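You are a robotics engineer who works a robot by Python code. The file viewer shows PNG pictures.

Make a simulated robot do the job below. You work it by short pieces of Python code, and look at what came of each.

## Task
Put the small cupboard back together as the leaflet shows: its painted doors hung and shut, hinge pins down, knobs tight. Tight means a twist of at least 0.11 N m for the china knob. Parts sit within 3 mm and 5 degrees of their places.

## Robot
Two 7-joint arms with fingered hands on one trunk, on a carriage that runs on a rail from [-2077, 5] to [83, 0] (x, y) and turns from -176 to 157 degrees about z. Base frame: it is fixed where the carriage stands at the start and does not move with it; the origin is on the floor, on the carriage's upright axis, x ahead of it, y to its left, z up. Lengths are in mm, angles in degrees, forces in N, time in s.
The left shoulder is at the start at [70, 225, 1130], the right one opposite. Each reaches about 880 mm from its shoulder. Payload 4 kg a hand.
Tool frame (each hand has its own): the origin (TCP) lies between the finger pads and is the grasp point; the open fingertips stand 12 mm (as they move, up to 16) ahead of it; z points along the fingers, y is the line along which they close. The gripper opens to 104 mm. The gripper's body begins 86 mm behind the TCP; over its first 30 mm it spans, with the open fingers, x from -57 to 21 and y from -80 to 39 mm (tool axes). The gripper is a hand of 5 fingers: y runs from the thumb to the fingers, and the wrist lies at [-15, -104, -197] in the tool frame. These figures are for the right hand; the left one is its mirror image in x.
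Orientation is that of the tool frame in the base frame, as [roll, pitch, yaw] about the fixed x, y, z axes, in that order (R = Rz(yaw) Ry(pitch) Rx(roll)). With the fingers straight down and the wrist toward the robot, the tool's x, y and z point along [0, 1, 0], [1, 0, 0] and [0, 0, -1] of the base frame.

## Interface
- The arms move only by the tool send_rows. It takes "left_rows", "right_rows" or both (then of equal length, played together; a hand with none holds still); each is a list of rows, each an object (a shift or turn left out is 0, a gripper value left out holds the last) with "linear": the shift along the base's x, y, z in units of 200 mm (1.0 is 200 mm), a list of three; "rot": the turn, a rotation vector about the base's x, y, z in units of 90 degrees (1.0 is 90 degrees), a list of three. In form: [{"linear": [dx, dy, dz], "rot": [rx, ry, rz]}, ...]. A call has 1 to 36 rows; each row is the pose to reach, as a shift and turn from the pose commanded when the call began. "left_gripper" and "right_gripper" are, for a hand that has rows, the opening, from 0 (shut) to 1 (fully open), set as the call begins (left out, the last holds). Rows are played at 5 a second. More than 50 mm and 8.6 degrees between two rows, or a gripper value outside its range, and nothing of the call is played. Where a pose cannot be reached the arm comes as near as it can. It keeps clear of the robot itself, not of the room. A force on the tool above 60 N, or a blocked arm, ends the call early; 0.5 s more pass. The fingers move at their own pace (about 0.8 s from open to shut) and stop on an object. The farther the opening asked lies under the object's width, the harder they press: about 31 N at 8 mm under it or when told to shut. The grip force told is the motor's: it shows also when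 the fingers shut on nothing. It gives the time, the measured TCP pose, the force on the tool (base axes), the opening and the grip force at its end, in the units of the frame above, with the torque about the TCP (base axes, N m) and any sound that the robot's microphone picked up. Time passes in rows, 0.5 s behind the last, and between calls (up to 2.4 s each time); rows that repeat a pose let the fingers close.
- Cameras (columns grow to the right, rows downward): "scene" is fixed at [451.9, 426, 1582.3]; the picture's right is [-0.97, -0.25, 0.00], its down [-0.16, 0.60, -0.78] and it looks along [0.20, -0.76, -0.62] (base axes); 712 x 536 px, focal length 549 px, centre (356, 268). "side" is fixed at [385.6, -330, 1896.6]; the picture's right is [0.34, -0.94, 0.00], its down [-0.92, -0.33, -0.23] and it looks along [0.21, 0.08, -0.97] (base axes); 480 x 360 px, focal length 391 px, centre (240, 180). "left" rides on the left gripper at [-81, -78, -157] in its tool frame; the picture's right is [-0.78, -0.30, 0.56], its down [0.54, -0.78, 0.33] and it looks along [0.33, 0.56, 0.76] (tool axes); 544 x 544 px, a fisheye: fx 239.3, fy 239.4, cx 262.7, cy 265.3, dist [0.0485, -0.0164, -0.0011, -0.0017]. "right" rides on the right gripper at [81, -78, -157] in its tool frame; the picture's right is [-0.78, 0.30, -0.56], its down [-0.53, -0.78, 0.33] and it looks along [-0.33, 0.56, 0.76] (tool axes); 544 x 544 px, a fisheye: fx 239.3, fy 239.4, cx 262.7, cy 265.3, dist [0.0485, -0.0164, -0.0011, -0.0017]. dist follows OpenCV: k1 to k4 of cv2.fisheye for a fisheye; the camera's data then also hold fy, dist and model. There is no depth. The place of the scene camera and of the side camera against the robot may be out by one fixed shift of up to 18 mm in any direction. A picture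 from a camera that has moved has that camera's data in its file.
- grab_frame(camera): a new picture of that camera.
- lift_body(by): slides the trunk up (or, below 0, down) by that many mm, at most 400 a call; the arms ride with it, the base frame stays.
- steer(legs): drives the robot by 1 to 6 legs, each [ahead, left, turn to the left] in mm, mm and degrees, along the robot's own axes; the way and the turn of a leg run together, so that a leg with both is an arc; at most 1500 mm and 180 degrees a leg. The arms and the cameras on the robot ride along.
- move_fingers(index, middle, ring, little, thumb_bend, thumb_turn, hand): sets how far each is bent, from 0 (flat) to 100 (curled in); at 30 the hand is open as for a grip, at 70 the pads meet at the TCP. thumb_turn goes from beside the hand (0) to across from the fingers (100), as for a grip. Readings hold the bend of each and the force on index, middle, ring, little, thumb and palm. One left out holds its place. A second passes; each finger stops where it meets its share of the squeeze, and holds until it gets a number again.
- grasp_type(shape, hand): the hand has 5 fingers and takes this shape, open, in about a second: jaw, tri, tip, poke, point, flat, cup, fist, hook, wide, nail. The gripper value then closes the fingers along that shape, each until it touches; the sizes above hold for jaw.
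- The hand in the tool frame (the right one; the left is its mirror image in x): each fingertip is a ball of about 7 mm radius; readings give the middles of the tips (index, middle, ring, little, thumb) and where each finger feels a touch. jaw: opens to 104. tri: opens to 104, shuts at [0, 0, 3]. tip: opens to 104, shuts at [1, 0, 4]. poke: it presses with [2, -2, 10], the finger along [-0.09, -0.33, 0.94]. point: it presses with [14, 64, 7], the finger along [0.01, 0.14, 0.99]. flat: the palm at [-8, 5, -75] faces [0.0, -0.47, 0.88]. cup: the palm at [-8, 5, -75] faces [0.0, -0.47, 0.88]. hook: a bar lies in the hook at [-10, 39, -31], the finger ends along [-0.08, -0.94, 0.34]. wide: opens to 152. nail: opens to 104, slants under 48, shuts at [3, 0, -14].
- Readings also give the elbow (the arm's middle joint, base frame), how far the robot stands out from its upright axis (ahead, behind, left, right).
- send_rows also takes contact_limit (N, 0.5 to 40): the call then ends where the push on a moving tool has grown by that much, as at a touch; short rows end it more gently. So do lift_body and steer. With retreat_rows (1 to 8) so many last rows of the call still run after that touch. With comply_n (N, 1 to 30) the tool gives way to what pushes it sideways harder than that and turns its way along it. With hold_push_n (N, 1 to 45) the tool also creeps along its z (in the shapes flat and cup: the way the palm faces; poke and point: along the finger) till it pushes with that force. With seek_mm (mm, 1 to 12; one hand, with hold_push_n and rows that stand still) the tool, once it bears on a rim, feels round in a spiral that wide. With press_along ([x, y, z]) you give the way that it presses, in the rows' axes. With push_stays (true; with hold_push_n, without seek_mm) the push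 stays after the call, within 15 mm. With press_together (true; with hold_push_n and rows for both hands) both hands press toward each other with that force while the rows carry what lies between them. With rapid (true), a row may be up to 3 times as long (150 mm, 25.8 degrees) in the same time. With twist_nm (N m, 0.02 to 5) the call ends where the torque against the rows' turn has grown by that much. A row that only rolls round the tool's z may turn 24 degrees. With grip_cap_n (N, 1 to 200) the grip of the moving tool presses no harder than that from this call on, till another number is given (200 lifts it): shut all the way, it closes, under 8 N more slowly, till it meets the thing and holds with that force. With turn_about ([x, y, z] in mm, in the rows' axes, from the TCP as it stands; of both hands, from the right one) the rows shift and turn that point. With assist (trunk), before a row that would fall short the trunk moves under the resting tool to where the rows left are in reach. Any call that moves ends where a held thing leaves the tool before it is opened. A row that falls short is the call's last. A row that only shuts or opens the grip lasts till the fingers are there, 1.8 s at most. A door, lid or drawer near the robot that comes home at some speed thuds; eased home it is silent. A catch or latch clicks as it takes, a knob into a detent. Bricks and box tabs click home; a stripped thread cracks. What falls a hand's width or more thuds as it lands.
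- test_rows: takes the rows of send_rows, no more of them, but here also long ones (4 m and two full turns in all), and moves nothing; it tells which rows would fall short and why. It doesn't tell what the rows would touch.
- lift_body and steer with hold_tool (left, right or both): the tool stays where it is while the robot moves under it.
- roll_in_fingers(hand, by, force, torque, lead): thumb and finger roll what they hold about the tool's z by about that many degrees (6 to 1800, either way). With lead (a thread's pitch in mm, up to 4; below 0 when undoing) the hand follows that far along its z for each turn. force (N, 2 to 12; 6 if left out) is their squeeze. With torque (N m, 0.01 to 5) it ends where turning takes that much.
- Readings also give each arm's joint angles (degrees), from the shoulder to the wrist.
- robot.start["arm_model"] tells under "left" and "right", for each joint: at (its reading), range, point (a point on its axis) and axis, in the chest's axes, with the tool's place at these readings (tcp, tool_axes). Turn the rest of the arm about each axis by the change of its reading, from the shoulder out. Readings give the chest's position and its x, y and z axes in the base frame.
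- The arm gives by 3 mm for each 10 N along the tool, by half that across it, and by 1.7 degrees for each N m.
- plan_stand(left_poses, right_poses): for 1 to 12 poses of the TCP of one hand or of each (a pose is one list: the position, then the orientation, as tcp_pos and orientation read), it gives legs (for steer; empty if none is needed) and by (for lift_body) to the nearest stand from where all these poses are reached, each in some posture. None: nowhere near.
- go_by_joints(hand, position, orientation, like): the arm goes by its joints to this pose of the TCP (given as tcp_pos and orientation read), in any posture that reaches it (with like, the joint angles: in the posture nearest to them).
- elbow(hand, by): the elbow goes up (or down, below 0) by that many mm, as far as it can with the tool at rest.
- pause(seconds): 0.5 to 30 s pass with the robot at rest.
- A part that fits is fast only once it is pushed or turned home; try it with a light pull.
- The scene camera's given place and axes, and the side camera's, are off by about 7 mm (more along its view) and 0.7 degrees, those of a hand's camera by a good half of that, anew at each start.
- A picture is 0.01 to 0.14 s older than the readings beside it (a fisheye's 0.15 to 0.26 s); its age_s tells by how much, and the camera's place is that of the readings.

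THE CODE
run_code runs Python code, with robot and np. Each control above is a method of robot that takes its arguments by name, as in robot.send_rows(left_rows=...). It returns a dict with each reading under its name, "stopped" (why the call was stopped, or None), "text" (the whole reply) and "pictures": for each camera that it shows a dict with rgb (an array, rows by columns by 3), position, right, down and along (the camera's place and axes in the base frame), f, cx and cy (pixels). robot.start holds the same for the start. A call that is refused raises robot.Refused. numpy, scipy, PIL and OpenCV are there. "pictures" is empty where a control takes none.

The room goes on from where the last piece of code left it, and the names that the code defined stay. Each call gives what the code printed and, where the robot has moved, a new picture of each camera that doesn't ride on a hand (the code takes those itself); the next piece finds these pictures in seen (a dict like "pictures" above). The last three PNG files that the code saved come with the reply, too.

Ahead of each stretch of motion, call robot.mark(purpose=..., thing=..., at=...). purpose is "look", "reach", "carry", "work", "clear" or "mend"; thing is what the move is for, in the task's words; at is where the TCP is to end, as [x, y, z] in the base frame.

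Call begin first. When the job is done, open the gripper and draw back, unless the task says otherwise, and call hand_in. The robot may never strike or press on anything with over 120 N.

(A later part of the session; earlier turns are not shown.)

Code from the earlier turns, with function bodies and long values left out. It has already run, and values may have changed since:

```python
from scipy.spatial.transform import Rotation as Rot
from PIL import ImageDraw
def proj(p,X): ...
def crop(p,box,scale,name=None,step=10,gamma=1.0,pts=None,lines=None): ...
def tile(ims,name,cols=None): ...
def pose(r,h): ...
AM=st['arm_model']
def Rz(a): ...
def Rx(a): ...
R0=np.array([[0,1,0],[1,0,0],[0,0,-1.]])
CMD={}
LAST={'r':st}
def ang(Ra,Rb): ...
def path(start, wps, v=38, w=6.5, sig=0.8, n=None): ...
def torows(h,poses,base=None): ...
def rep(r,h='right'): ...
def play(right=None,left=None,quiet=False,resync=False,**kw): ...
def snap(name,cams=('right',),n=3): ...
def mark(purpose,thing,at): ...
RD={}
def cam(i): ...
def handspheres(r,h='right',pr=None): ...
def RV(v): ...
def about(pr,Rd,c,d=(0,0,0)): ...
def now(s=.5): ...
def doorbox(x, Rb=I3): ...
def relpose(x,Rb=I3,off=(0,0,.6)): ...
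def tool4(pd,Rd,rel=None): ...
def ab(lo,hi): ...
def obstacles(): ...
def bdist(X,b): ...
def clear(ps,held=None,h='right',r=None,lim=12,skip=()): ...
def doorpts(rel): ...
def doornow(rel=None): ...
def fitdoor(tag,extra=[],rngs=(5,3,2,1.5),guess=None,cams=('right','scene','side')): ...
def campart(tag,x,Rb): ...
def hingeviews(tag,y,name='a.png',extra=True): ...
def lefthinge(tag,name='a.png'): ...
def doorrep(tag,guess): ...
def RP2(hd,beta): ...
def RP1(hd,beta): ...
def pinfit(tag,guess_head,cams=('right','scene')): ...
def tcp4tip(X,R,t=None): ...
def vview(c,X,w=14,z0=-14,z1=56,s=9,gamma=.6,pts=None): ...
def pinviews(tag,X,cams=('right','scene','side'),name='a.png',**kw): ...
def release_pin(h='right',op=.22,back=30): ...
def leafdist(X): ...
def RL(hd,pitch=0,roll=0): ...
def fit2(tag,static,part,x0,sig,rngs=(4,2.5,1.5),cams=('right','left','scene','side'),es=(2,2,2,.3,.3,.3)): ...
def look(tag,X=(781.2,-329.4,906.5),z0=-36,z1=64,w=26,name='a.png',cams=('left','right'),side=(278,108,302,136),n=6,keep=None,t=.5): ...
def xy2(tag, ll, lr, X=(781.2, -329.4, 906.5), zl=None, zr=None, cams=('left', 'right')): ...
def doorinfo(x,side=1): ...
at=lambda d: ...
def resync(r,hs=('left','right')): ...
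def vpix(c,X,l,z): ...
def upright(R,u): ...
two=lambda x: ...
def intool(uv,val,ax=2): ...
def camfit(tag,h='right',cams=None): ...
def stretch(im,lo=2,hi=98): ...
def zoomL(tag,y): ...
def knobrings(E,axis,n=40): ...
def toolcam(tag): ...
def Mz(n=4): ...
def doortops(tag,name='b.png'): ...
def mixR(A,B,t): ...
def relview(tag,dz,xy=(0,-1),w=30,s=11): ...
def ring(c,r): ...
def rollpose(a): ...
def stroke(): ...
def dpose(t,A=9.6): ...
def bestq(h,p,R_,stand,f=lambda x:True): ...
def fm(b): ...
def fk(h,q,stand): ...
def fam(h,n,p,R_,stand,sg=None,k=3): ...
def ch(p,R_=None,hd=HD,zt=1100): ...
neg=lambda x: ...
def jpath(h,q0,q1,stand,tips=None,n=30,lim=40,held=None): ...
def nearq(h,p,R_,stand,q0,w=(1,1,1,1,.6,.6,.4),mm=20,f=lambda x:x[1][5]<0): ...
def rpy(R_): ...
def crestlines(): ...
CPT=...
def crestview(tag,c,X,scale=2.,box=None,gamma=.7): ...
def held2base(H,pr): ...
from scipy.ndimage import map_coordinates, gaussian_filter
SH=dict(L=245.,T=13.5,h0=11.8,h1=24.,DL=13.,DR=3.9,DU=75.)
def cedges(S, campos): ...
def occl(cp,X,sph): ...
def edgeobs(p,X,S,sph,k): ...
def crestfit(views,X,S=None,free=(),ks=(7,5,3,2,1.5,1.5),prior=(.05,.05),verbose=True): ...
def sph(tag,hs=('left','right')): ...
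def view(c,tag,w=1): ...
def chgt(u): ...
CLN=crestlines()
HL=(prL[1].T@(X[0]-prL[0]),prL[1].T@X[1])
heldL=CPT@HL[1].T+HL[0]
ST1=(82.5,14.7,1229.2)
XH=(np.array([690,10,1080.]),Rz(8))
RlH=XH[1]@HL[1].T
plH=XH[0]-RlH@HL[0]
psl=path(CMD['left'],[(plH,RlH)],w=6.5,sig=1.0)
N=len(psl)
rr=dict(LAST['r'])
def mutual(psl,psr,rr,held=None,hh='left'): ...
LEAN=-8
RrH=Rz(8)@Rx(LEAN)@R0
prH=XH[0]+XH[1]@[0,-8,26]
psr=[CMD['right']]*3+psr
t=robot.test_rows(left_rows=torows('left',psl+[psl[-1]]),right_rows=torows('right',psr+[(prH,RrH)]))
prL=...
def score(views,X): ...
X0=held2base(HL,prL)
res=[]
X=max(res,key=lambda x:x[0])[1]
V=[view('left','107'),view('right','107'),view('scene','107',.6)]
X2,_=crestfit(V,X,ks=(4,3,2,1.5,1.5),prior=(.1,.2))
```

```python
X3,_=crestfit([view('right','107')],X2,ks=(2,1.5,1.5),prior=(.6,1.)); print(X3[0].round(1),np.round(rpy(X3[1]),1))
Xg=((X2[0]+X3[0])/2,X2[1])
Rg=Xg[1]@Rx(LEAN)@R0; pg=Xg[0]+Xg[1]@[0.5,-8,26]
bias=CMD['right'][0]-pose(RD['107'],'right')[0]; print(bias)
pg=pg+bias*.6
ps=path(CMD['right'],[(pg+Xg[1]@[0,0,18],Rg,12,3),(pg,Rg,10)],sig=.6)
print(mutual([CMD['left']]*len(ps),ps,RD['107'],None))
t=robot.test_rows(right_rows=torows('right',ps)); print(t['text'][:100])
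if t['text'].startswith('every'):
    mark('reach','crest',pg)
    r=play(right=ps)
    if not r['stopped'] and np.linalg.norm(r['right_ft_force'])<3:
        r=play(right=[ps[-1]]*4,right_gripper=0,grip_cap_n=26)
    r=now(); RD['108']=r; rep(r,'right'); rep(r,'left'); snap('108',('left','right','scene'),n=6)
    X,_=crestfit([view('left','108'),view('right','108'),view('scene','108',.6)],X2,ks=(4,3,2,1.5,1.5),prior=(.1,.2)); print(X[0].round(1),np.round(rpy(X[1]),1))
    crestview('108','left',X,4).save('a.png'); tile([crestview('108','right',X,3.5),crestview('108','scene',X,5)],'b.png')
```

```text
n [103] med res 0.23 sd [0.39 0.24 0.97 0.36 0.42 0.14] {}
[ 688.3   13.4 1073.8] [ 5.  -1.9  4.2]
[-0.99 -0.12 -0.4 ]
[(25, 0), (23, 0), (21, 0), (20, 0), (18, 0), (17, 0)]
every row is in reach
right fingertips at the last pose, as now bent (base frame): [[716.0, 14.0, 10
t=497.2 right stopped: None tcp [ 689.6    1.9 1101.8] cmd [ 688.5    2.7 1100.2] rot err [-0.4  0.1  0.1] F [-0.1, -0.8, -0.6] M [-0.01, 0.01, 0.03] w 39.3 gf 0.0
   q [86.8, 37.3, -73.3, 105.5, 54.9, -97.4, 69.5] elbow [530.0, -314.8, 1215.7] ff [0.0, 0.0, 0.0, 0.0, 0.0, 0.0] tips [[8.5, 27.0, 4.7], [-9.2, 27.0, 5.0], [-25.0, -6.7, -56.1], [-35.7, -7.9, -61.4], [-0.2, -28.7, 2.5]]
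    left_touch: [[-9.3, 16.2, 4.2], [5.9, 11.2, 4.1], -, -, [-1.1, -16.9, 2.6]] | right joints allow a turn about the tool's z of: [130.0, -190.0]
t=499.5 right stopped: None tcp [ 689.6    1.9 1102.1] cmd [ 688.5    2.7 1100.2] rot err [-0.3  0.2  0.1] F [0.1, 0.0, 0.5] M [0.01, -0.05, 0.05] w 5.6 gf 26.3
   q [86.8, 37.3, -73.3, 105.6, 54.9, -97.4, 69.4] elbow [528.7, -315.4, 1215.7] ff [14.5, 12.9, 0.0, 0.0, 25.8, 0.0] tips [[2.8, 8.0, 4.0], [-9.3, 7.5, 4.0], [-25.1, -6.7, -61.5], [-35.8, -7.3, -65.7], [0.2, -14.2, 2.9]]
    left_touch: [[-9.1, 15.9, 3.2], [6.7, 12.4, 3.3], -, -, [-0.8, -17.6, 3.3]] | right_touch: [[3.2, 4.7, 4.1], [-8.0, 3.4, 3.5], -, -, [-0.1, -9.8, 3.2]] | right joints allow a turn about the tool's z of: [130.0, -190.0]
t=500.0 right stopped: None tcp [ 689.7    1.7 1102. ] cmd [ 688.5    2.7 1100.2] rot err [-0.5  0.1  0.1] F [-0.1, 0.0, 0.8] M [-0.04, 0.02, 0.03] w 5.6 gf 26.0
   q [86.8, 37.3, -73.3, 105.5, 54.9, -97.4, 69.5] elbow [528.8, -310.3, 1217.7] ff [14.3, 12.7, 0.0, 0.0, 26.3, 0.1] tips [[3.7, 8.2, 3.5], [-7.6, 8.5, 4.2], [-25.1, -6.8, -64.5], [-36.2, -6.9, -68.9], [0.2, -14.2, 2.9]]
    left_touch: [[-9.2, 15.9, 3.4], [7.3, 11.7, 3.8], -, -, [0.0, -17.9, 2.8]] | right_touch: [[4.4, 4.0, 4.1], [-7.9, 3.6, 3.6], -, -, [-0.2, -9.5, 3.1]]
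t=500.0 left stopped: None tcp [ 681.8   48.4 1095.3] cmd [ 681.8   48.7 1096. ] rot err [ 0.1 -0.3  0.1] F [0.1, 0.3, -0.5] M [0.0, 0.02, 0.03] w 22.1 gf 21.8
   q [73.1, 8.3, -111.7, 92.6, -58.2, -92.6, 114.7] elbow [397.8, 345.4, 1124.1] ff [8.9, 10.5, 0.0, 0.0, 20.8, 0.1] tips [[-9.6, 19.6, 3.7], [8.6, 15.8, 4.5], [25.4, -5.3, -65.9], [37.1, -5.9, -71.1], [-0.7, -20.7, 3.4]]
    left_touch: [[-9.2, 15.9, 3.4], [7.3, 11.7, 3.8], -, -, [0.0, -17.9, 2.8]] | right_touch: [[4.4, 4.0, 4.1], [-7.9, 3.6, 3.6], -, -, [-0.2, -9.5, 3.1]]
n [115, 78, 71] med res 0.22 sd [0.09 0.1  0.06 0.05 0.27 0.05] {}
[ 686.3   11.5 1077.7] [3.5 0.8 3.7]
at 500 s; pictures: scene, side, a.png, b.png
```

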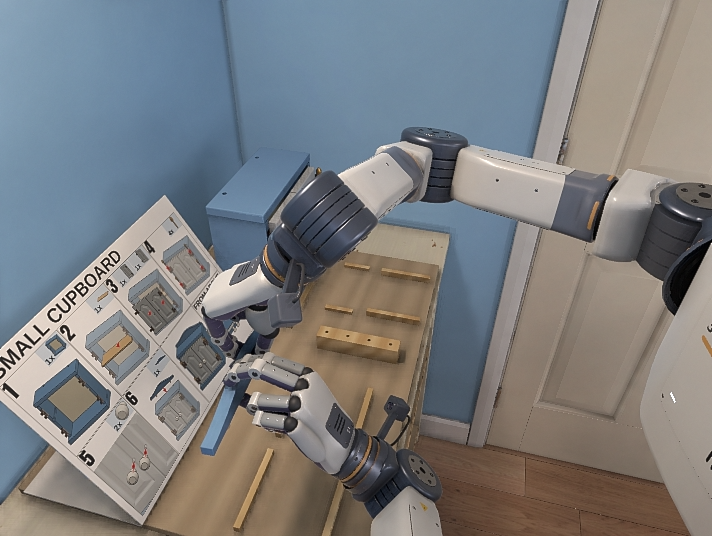

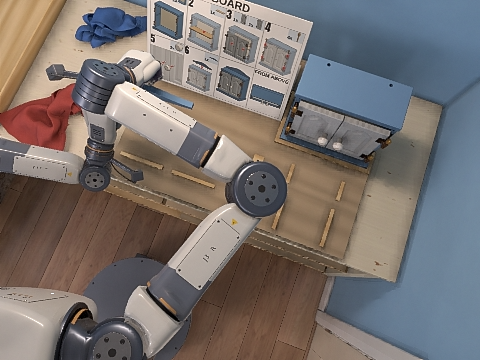

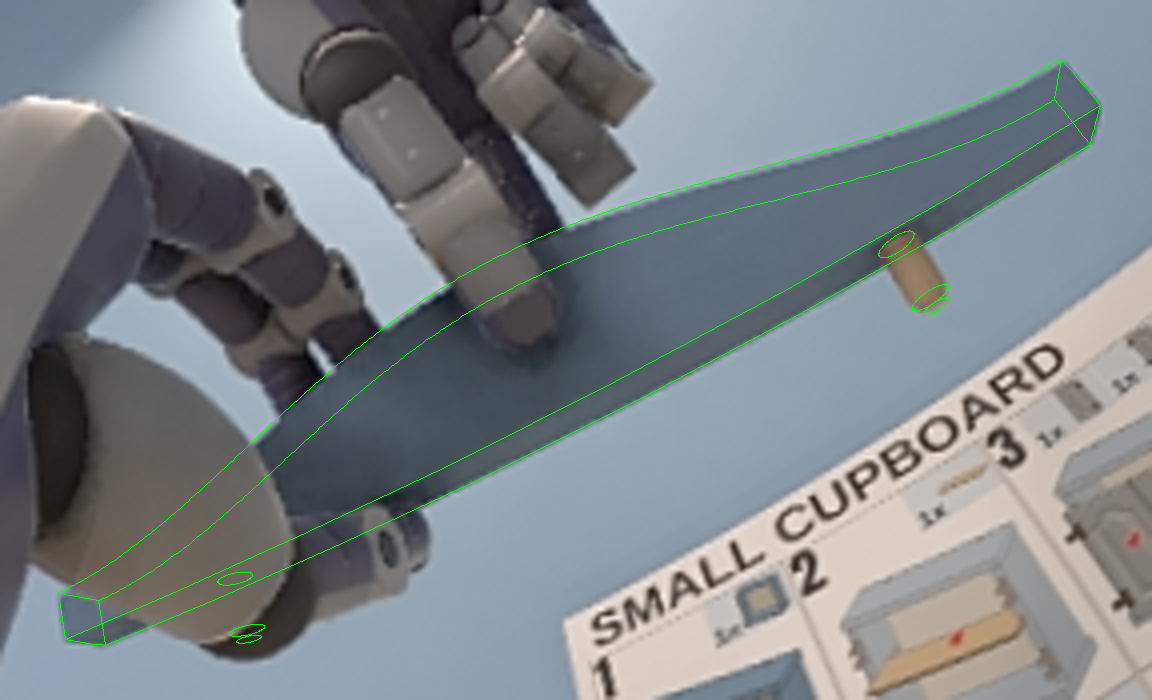

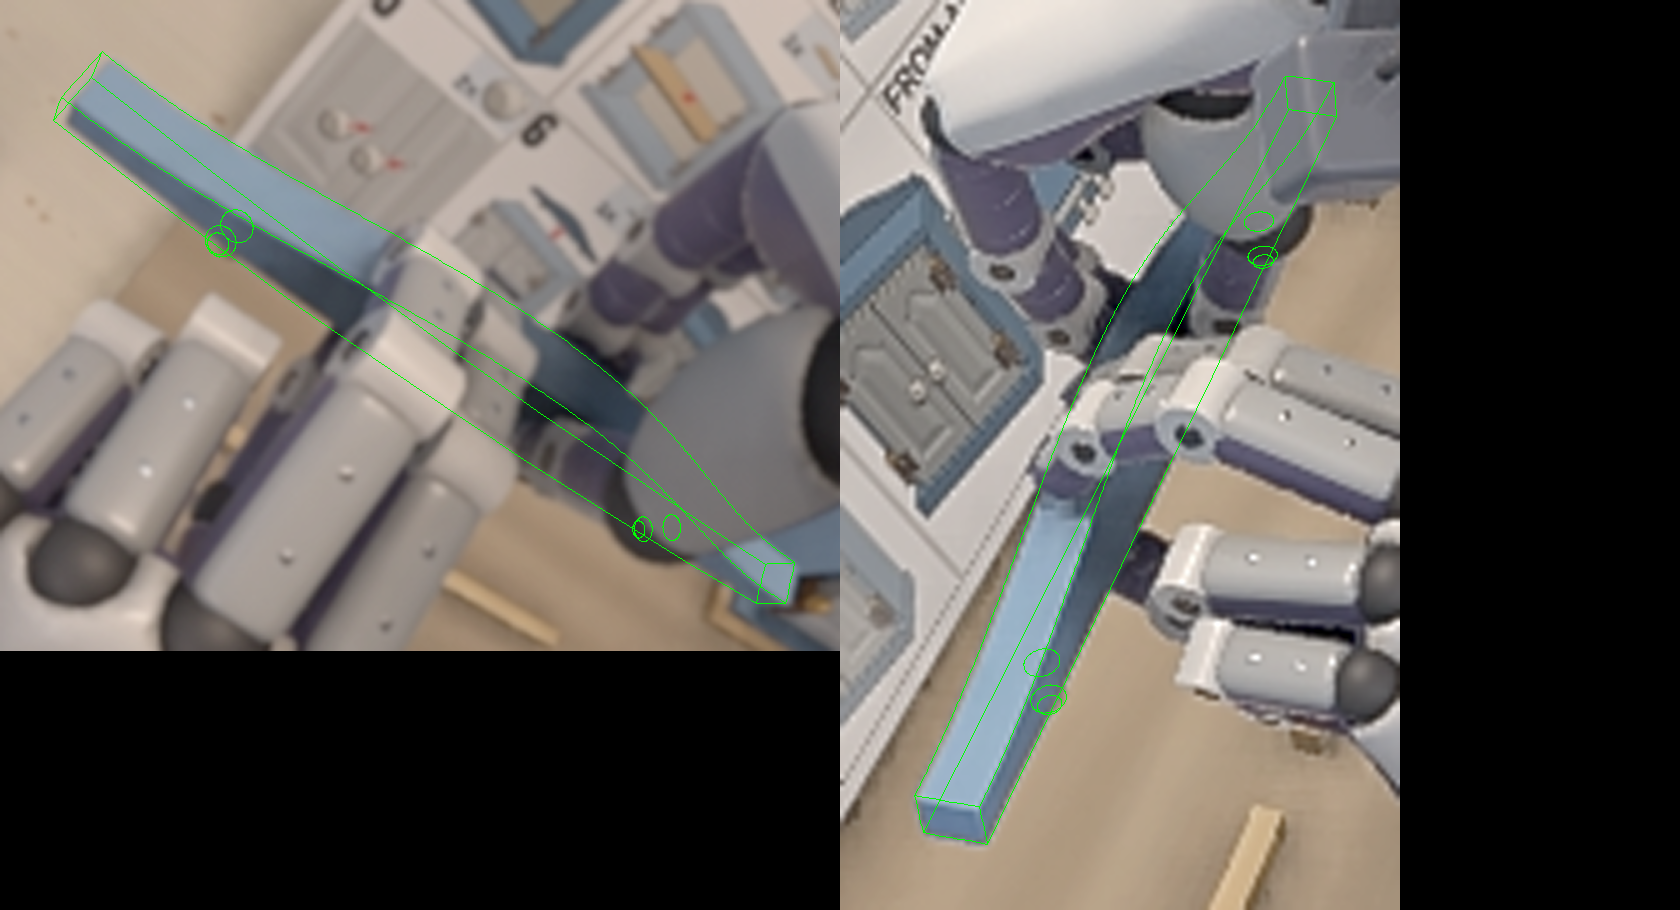

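```python
p0,Rl=CMD['left']
ps=[CMD['left']]*2+path(CMD['left'],[(p0-Rl[:,2]*52+[0,8,0],Rl,16)],sig=.6)
mark('clear','crest',ps[-1][0])
r=play(left=ps,left_gripper=.52)
r=now(); RD['109']=r; rep(r,'right'); snap('109',('left','right','scene','side'),n=8)
X,_=crestfit([view('left','109'),view('right','109'),view('scene','109',.6)],X,ks=(6,4,3,2,1.5,1.5),prior=(.1,.2)); print(X[0].round(1),np.round(rpy(X[1]),1))
crestview('109','left',X,4).save('a.png'); tile([crestview('109','right',X,3.5),crestview('109','scene',X,5)],'b.png')
```

```text
t=502.7 left stopped: None tcp [ 629.5   57.1 1096.4] cmd [ 629.8   56.8 1096.4] rot err [ 0.1 -0.1  0.2] F [-0.3, -0.3, 0.4] M [0.0, 0.0, 0.02] w 53.5 gf 0.0
   q [69.3, 12.9, -111.0, 102.8, -63.7, -95.5, 108.0] elbow [377.8, 370.0, 1104.9] ff [0.1, 0.0, 0.1, 0.0, 0.0, 0.0] tips [[-9.0, 34.5, 3.9], [8.1, 34.4, 3.5], [26.0, -7.3, -56.5], [36.0, -7.5, -63.0], [-0.4, -36.0, 3.1]]
    right_touch: [[3.6, 3.6, 4.5], [-9.4, 4.4, 3.9], -, -, [-0.8, -9.5, 2.3]] | left joints allow a turn about the tool's z of: [140.0, -120.0]
t=503.2 right stopped: None tcp [ 689.7    1.9 1101.8] cmd [ 688.5    2.7 1100.2] rot err [-0.4  0.1  0.1] F [-0.4, -0.2, -0.8] M [0.02, 0.0, -0.04] w 6.9 gf 26.4
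   q [86.3, 37.4, -73.5, 105.7, 54.5, -97.1, 69.7] elbow [530.5, -314.0, 1215.1] ff [12.8, 14.1, 0.1, 0.0, 27.0, 0.0] tips [[3.7, 8.2, 3.5], [-12.8, 8.7, 4.0], [-25.0, -4.2, -65.8], [-37.2, -5.0, -70.5], [-2.6, -13.6, 2.7]]
    right_touch: [[4.5, 3.2, 3.7], [-12.8, 3.8, 2.8], -, -, [-3.2, -10.2, 3.1]]
n [121, 119, 88] med res 0.23 sd [0.1  0.13 0.07 0.06 0.23 0.05] {}
[ 685.9    8.3 1078.7] [2.8 1.1 4.8]
at 503 s; pictures: scene, side, a.png, b.png
```

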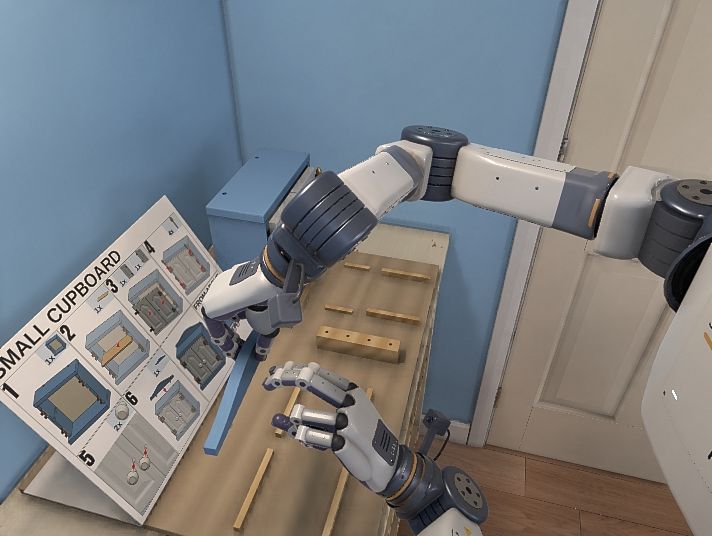

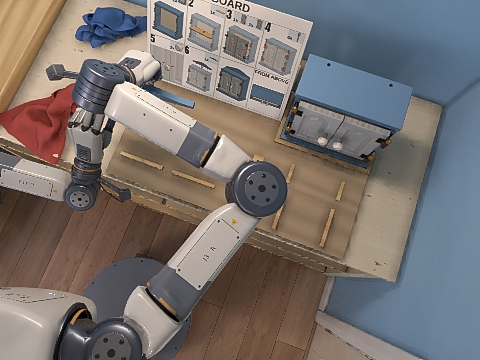

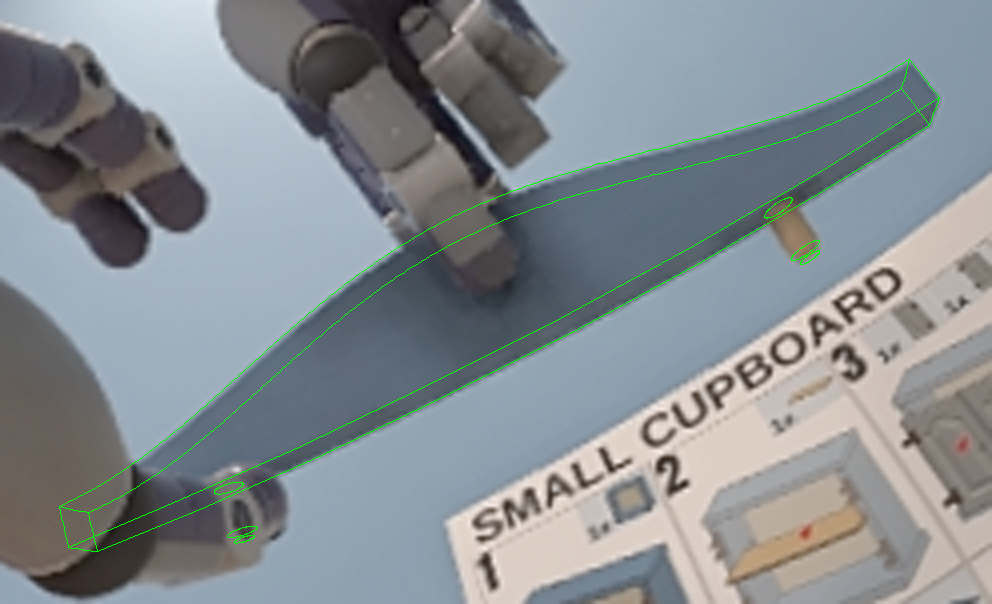

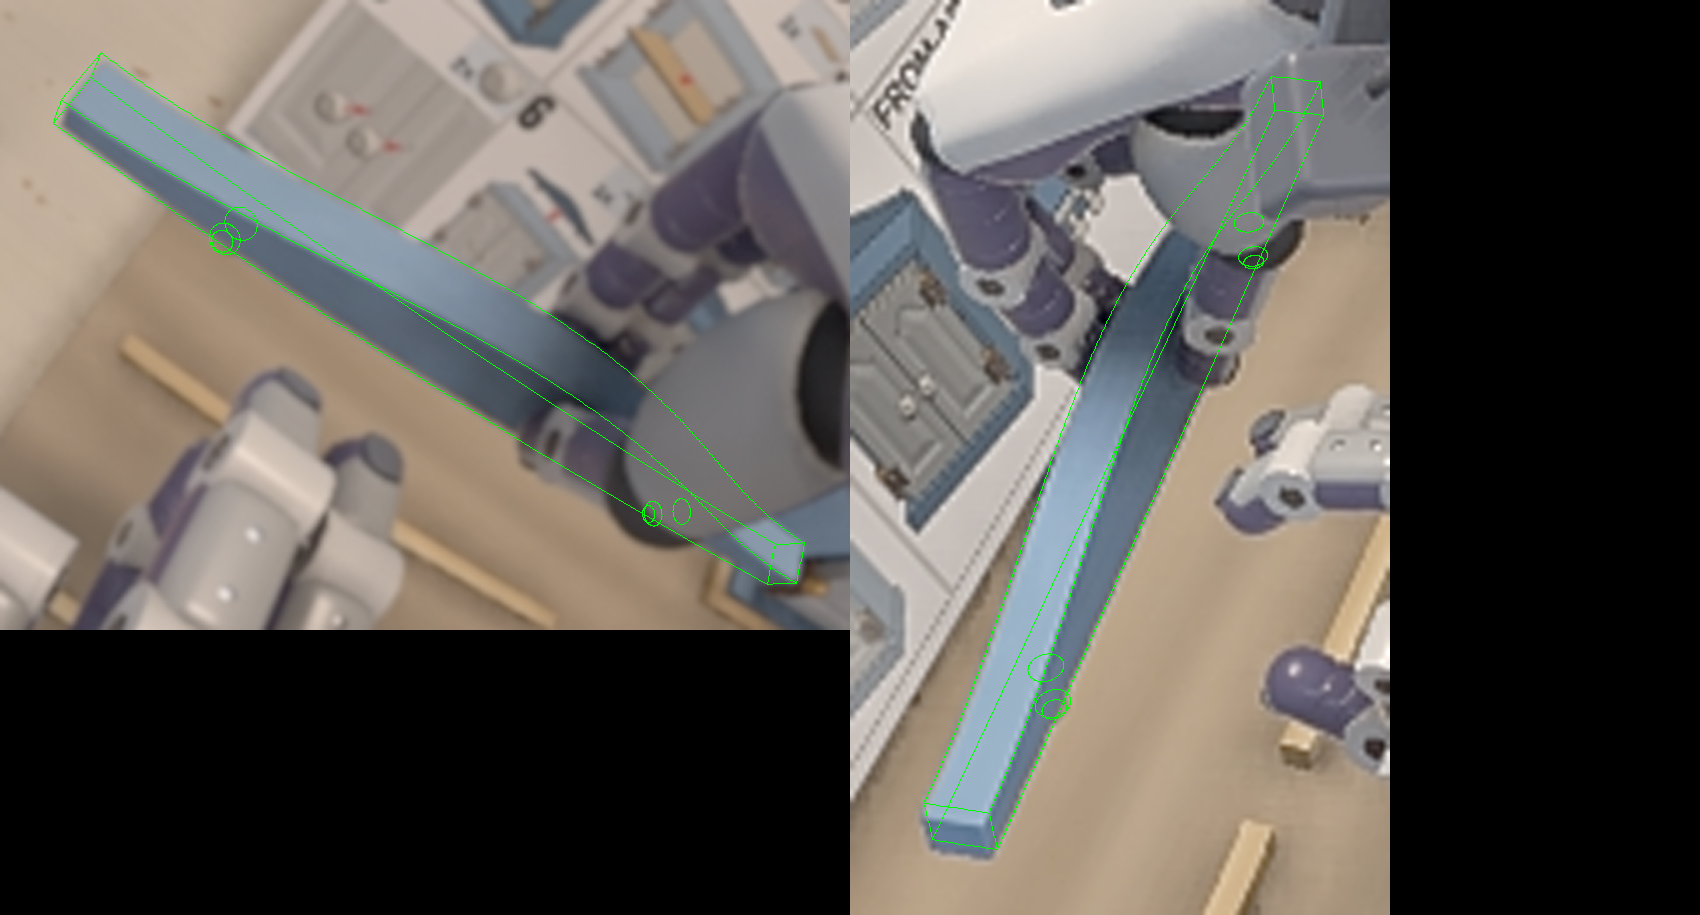

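```python
prR=pose(RD['109'],'right'); HR=(prR[1].T@(X[0]-prR[0]),prR[1].T@X[1]); print(HR[0].round(1),HR[1].round(3))
heldR=CPT@HR[1].T+HR[0]
XT=(np.array([900,-444.25,1075.4]),Rz(-.08))
def tcpfor(Xc,H=None):
    H=H or HR; R_=Xc[1]@H[1].T; return (Xc[0]-R_@H[0],R_)
ppre=tcpfor((XT[0]+[0,0,20],XT[1])); print(ppre[0],rpy(ppre[1]))
fam('right','pre',*ppre,ST1,sg=-1,k=3)
# left camera search
c109=cam('left109'); pl9,Rl9=pose(RD['109'],'left')
def leftcam(p,R_):
    q=dict(c109); M=R_@Rl9.T; q['position']=p+M@(np.array(c109['position'])-pl9)
    for k in ('right','down','along'): q[k]=M@np.array(c109[k])
    return q
rr=dict(RD['109']); rr['right_elbow']=[480,-370,1200]
CR,radR=handspheres(rr,'right',ppre)
tg=np.array([[900,-369.3,1077],[900,-519.2,1077],[900,-323,1100],[900,-566,1100]])
O=obstacles(); rng=np.random.default_rng(0); q0=np.array(RD['109']['left_joint angles']); rg=np.array(AM['left']['range']); out=[]
def evalq(q):
    p,R_,E,W=fk('left',q,ST1); c=leftcam(p,R_); cp=c['position']; d=tg-cp; dist=np.linalg.norm(d,axis=1)
    off=np.degrees(np.arccos(d@c['along']/dist)).max()
    rr['left_elbow']=E; C,rad=handspheres(rr,'left',(p,R_))
    cl=min((bdist(C,O[k])-rad).min() for k in ('leaf','table','cup0','cup1','hlu'))
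    mu=(np.linalg.norm(C[:,None]-CR[None],axis=2)-rad[:,None]-radR[None]).min()
    m=np.linalg.norm(C-cp,axis=1)>rad+12; oc=occl(cp,tg,(C[m],rad[m]+6)).sum()+occl(cp,tg[:2],(CR,radR)).sum()
    el=np.degrees(np.arcsin(-d[0,2]/dist[0])); mg=np.minimum(q-rg[:,0],rg[:,1]-q).min()
    cost=dist[0]+20*max(0,off-52)+10*max(0,45-cl)+10*max(0,60-mu)+300*oc+15*max(0,abs(el-11)-3)+15*max(0,14-mg)+.35*ang(R_,Rl9)+8*max(0,22-q[3])
    return cost,dict(p=p,R=R_,cp=cp,off=off,cl=cl,mu=mu,oc=oc,el=el,d=dist,E=E,rot=ang(R_,Rl9))
for trial in range(3):
    q=q0.copy()+rng.normal(0,10,7); b=evalq(q)
    for it in range(1500):
        q2=q+rng.normal(0,1,7)*(10 if it<500 else 4 if it<1000 else 1.5)*(rng.random(7)<.6); e=evalq(q2)
        if e[0]<b[0]: q,b=q2,e
    out.append((b[0],q,b[1])); print(round(b[0]),q.round(),{k:np.round(v) for k,v in b[1].items() if k!='R'})
```

```text
[ 8.  -3.  22.7] [[-0.    0.99 -0.1 ]
 [ 1.    0.    0.01]
 [ 0.01 -0.1  -0.99]]
[ 902.74 -449.86 1118.84] [179.3637164334271, 5.988235750713931, 89.92143559572753]
pre
      m31 [99, 21, 87, 34, -74, -65, -46] e[540, -255, 1277]
      m31 [105, 21, 105, 34, -92, -59, -46] e[534, -259, 1303]
      m31 [90, 23, 62, 34, -47, -72, -41] e[541, -265, 1239]
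      m16 [113, 25, 130, 34, -123, -50, -43] e[521, -280, 1334]
      m31 [83, 28, 36, 34, -20, -77, -33] e[535, -291, 1210]
      m31 [79, 36, 9, 34, 7, -78, -24] e[522, -326, 1198]
      m31 [80, 44, -20, 34, 33, -75, -16] e[506, -362, 1207]
      m14 [113, 50, -133, 34, 118, -52, -9] e[481, -387, 1308]
      m31 [92, 52, -68, 34, 69, -66, -8] e[488, -392, 1244]
      m31 [101, 53, -94, 34, 88, -60, -7] e[482, -396, 1270]
407 [ 80.  -9. -94.  59. -11. -27. 103.] {'p': array([ 814., -114., 1080.]), 'cp': array([ 622., -103., 1135.]), 'off': np.float64(51.0), 'cl': np.float64(111.0), 'mu': np.float64(228.0), 'oc': np.int64(0), 'el': np.float64(9.0), 'd': array([389., 504., 356., 541.]), 'E': array([ 429.,  249., 1172.]), 'rot': np.float64(50.0)}
413 [  96.   -9. -110.   65.  -37.  -39.  120.] {'p': array([ 809., -113., 1187.]), 'cp': array([ 615.,  -97., 1141.]), 'off': np.float64(52.0), 'cl': np.float64(167.0), 'mu': np.float64(187.0), 'oc': np.int64(0), 'el': np.float64(9.0), 'd': array([400., 514., 367., 551.]), 'E': array([ 432.,  251., 1255.]), 'rot': np.float64(36.0)}
415 [  98.   -9. -109.   69.  -49.  -43.  103.] {'p': array([ 774., -141., 1245.]), 'cp': array([ 611., -101., 1135.]), 'off': np.float64(52.0), 'cl': np.float64(219.0), 'mu': np.float64(151.0), 'oc': np.int64(0), 'el': np.float64(8.0), 'd': array([399., 512., 366., 549.]), 'E': array([ 431.,  250., 1270.]), 'rot': np.float64(46.0)}
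at 503 s; pictures: none, as the robot has not moved
```

```python
_,qLc,b=out[1]; pLc,RLc=b['p'],b['R']
p0,Rr=CMD['right']
bias=np.array([-1.2,.8,-1.6])
pp=ppre[0]+bias+[0,0,2]
psr=path(CMD['right'],[(p0+[25,-55,42],mixR(Rr,ppre[1],.2),30),(pp+[-25,35,26],ppre[1],40),(pp,ppre[1],12)],sig=1.0)
psl=path(CMD['left'],[(pLc,RLc,32,6)],sig=1.0)
lag=max(9,len(psr)-len(psl)); psl=[CMD['left']]*lag+psl; N=max(len(psl),len(psr)); psr=psr+[psr[-1]]*(N-len(psr)); psl=psl+[psl[-1]]*(N-len(psl))
print(N,mutual(psl,psr,RD['109'],heldR,'right'))
rr=dict(RD['109']); rr['right_elbow']=[490,-360,1220]; clear(psr,heldR,r=rr,lim=30)
print(robot.test_rows(left_rows=torows('left',psl),right_rows=torows('right',psr))['text'][:200])
```

```text
20 [(47, 40), (64, 43), (90, 50), (122, 62), (142, 80), (164, 109), (187, 144), (213, 181), (242, 219), (265, 248), (279, 269), (287, 282), (287, 287), (280, 284), (264, 274), (245, 260), (224, 245), (206, 232), (194, 223), (186, 216)]
20 rows; near: {('held', 'cup0'): (7.5, 19, 312), ('held', 'cup4'): (23.4, 18, 312)}
every row is in reach
left fingertips at the last pose, as now bent (base frame): [[815.0, -138.0, 1211.0], [822.0, -125.0, 1218.0], [768.0, -73.0, 1209.0], [767.0, -62.0, 1214.0], [805.0, -98.0, 1155
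at 503 s; pictures: scene, side
```

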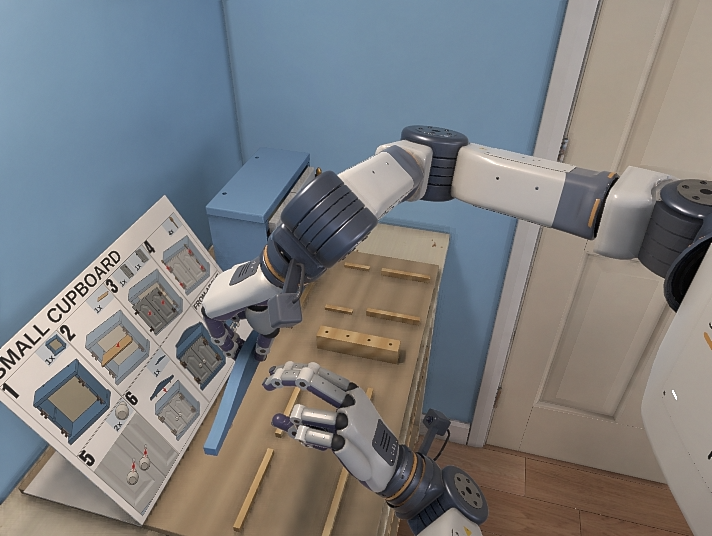

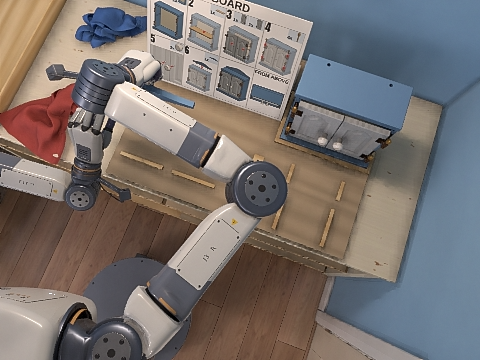

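```python
mark('carry','crest',pp-[0,0,22])
r=play(left=psl,right=psr)
r=now(); RD['110']=r; snap('110',('left','right','scene','side'),n=2); snap('110',('left','right','scene','side'),n=10)
X=held2base(HR,pose(r,'right')); print(X[0].round(1),np.round(rpy(X[1]),2))
tile([crestview('110','left',X,7),crestview('110','scene',X,7)],'a.png'); tile([crestview('110','right',X,3.5),crestview('110','side',X,7)],'b.png')
```

```text
t=507.9 right stopped: None tcp [ 903.5 -449.4 1119.4] cmd [ 901.5 -449.1 1119.2] rot err [-0.1  0.  -0. ] F [0.6, -0.1, -0.8] M [0.02, -0.02, 0.0] w 3.7 gf 26.3
   q [90.9, 52.3, -65.2, 34.5, 67.4, -66.6, -7.6] elbow [489.2, -394.0, 1239.7] ff [15.8, 12.4, 0.2, 0.1, 28.1, 0.0] tips [[13.0, 7.2, 3.7], [-8.3, 6.8, 1.9], [-25.0, -4.2, -65.8], [-37.2, -5.0, -70.5], [7.7, -16.4, 3.1]]
    right_touch: [[13.5, 3.8, 4.4], [-7.6, 0.9, 2.0], -, -, [5.9, -11.6, 2.3]] | left joints allow a turn about the tool's z of: [110.0, -50.0] | right joints allow a turn about the tool's z of: [60.0, -10.0]
t=507.9 left stopped: None tcp [ 808.1 -113.5 1187.2] cmd [ 809.1 -113.4 1186.5] rot err [-0.1 -0.2  0.3] F [-0.2, 0.4, -0.3] M [0.01, 0.01, -0.02] w 53.5 gf 0.1
   q [85.1, -6.6, -94.2, 65.3, -41.1, -32.3, 104.2] elbow [432.9, 263.1, 1200.1] ff [0.1, 0.0, 0.0, 0.1, 0.1, 0.1] tips [[-9.0, 34.5, 3.9], [8.1, 34.4, 3.5], [26.0, -7.3, -56.5], [36.0, -7.5, -63.0], [-0.4, -36.0, 3.1]]
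    right_touch: [[13.5, 3.8, 4.4], [-7.6, 0.9, 2.0], -, -, [5.9, -11.6, 2.3]] | left joints allow a turn about the tool's z of: [110.0, -50.0] | right joints allow a turn about the tool's z of: [60.0, -10.0]
[ 900.4 -443.8 1096.4] [-0.01  0.04 -0.11]
at 508 s; pictures: scene, side, a.png, b.png
```

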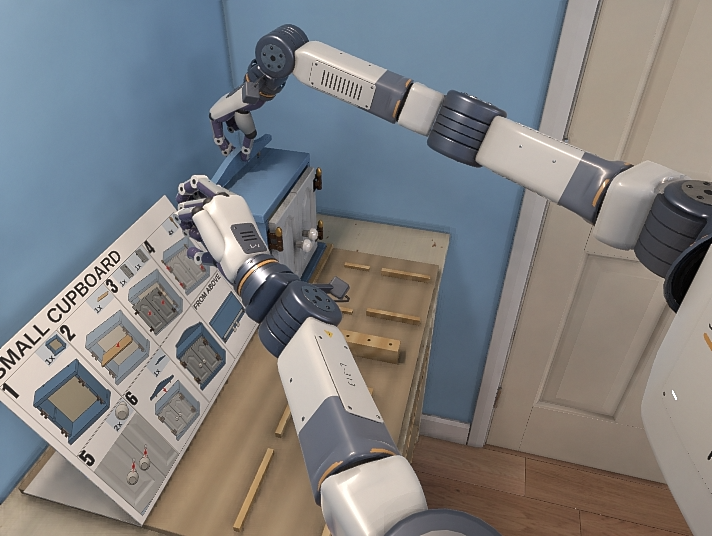

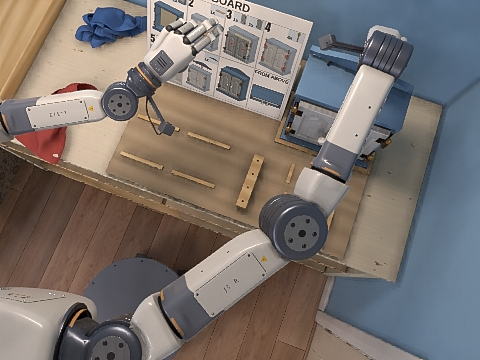

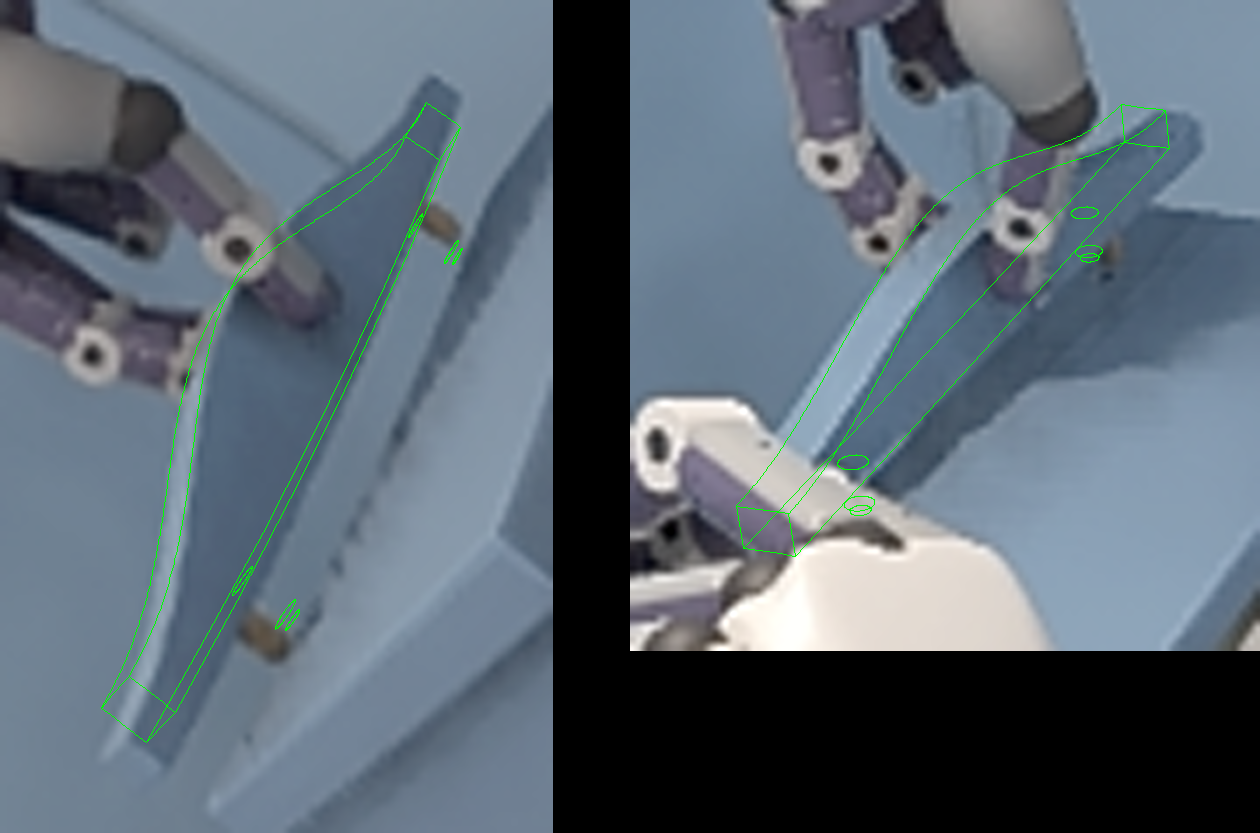

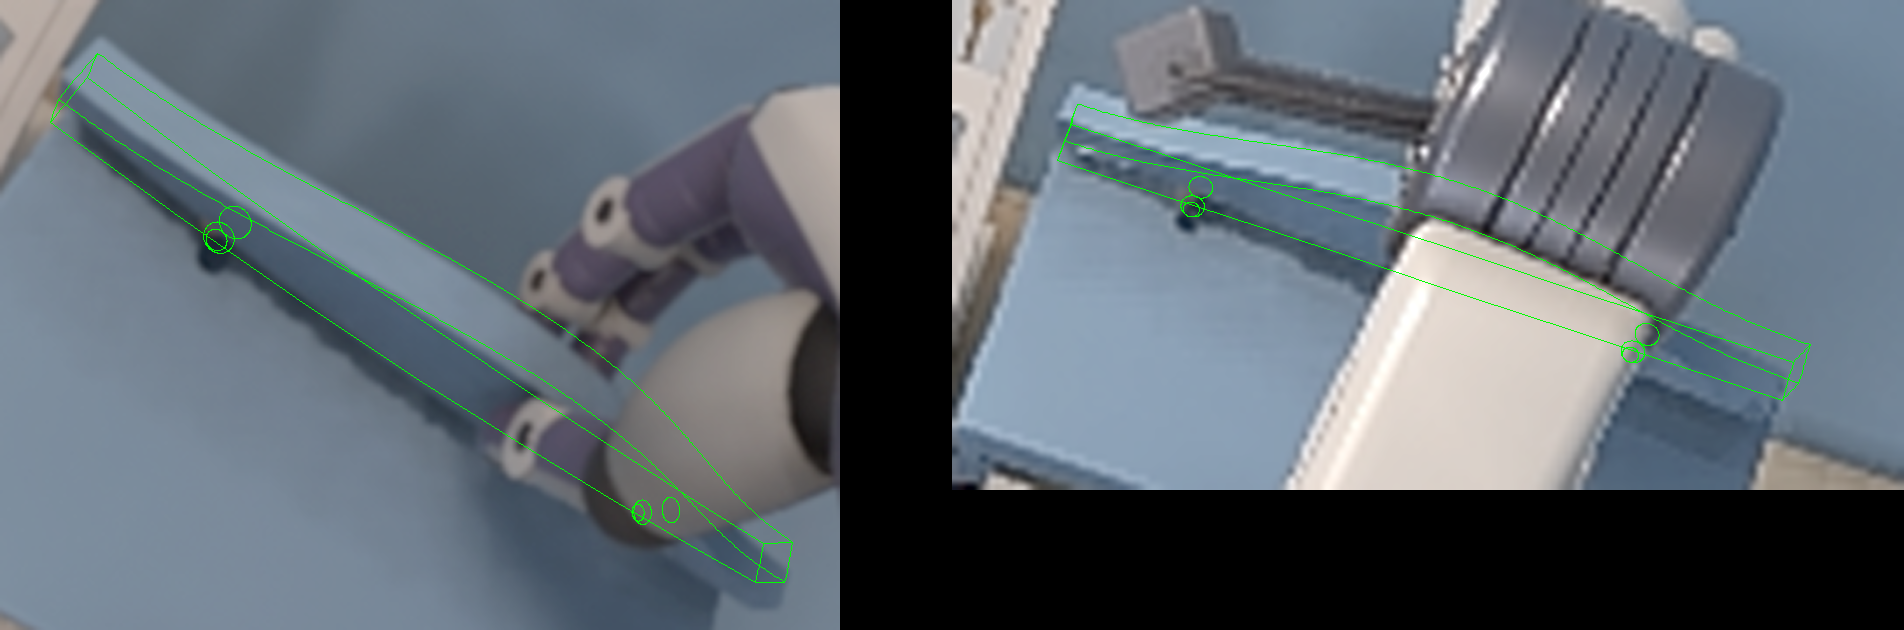

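```python
SB=dict(x0=803.15,x1=912.2,w=250.2,yc=-444.5,zt=1075.35,zu=1059.75,psi=-.1)
HOLES=np.array([[900.15,-369.4,1075.35],[899.9,-519.4,1075.35]])
def slabedges():
    P=[];T=[];N1=[];N2=[]; x0,x1,w,zt,zu=SB['x0'],SB['x1'],SB['w']/2,SB['zt'],SB['zu']
    def seg(a,b,n1,n2,n):
        a,b=np.array(a,float),np.array(b,float)
        for f in (np.arange(n)+.5)/n: P.append(a+(b-a)*f);T.append((b-a)/np.linalg.norm(b-a));N1.append(n1);N2.append(n2)
    seg((x0,-w,zt),(x0,w,zt),(0,0,1),(-1,0,0),36); seg((x1,-w,zt),(x1,w,zt),(0,0,1),(1,0,0),36)
    seg((x0,-w,zu),(x0,w,zu),(0,0,-1),(-1,0,0),18)
    for s in (-1,1):
        seg((x0,s*w,zt),(x1,s*w,zt),(0,0,1),(0,s,0),22); seg((x0,s*w,zu),(x1,s*w,zu),(0,0,-1),(0,s,0),8)
        seg((x0,s*w,zu+2),(x0,s*w,zt-2),(-1,0,0),(0,s,0),4); seg((x1,s*w,zu+2),(x1,s*w,zt-2),(1,0,0),(0,s,0),4)
    c=np.array([857,0,0]); Rp=Rz(SB['psi']); P=(np.array(P)-c)@Rp.T+c+[0,SB['yc'],0]
    return P,np.array(T)@Rp.T,np.array(N1,float),np.array(N2,float)
SLE=slabedges()
def search(p,Pw,Tw,ok,k):
    uv=proj(p,Pw); t=proj(p,Pw+Tw*.5)-uv; t/=np.linalg.norm(t,axis=1)[:,None]; n=np.c_[-t[:,1],t[:,0]]
    Hh,Ww=p['rgb'].shape[:2]; ok=ok&(uv[:,0]>6)&(uv[:,0]<Ww-6)&(uv[:,1]>6)&(uv[:,1]<Hh-6)
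    if 'dist' in p and p['dist'] is not None: ok&=np.hypot(uv[:,0]-p['cx'],uv[:,1]-p['cy'])<258
    im=np.sqrt(p['rgb'].astype(float)+5); s=np.arange(-k-1,k+1.01,.25); pr=0
    for o in (-1,0,1):
        q=uv[:,None]+n[:,None]*s[None,:,None]+t[:,None]*o
        pr=pr+np.stack([map_coordinates(im[...,c],[q[...,1],q[...,0]],order=3,mode='nearest') for c in range(3)],-1)/3
    pr=gaussian_filter(pr,(0,1.5,0)); g=np.gradient(pr,.25,axis=1); gm=g.mean(2,keepdims=True); g=np.sqrt(gm[...,0]**2+4*((g-gm)**2).sum(2))
    pk=np.zeros_like(g); pk[:,1:-1]=(g[:,1:-1]>=g[:,:-2])&(g[:,1:-1]>g[:,2:]); sc=g*pk*np.exp(-.5*(s/(.7*k))**2)*(abs(s)<=k); j=sc.argmax(1); i=np.arange(len(j))
    jj=np.clip(j,1,len(s)-2); den=g[i,jj-1]-2*g[i,jj]+g[i,jj+1]; off=s[jj]+.25*np.where(den<-1e-9,.5*(g[i,jj-1]-g[i,jj+1])/np.minimum(den,-1e-9),0)
    ok=ok&(sc[i,j]>.06)
    return np.where(ok)[0],(uv+n*off[:,None])[ok],n[ok],np.minimum(1,g[i,jj]/.25)[ok]
def crestsph(X):
    C=np.array([(0,u,v) for u in np.arange(-116,117,6) for v in np.arange(6,chgt(u)-2,6)]); return C@X[1].T+X[0],np.full(len(C),9.)
def slabobs(p,sp,X,k):
    P,T,N1,N2=SLE; cp=np.array(p['position']); d=cp-P; d/=np.linalg.norm(d,axis=1)[:,None]
    ok=(np.maximum((N1*d).sum(1),(N2*d).sum(1))>.03)&~occl(cp,P,sp)&~occl(cp,P,crestsph(X))
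    return search(p,P,T,ok,k)
def movecam(p,e):
    q=dict(p); M=RV(e[3:]); q['position']=np.array(p['position'])+e[:3]
    for k in ('right','down','along'): q[k]=M@np.array(p[k])
    return q
def slabview(p,X,box,scale,gamma=.7):
    a=np.linspace(0,2*np.pi,24); L=[l@X[1].T+X[0] for l in CLN]
    im=crop(p,box,scale,step=0,gamma=gamma,lines=L); d=ImageDraw.Draw(im)
    for u,v in proj(p,np.vstack([SLE[0]]+[h+4*np.c_[np.cos(a),np.sin(a),0*a] for h in HOLES])):
        x,y=(u-box[0]+.5)*scale-.5,(v-box[1]+.5)*scale-.5; d.ellipse([x-1,y-1,x+1,y+1],fill=(255,0,0))
    return im
def bx(p,P,m=10):
    uv=proj(p,np.array(P,float)); lo=np.maximum(uv.min(0)-m,0).astype(int); hi=np.minimum(uv.max(0)+m,p['rgb'].shape[1::-1]).astype(int); return (lo[0],lo[1],hi[0],hi[1])
REG=[(803,-320,1060),(912,-320,1110),(912,-570,1110),(803,-570,1060),(900,-445,1135)]
V={c:view(c,'110',w) for c,w in (('left',1),('right',1),('scene',.7),('side',.6))}
Xi=(X[0]+[0,3,0],Rz(-4)@X[1])
tile([slabview(V[c][0],Xi,bx(V[c][0],REG),s) for c,s in (('left',5),('right',2.6))],'a.png')
tile([slabview(V[c][0],Xi,bx(V[c][0],REG),s) for c,s in (('scene',6),('side',6))],'b.png')
```

```text
at 508 s; pictures: a.png, b.png
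```

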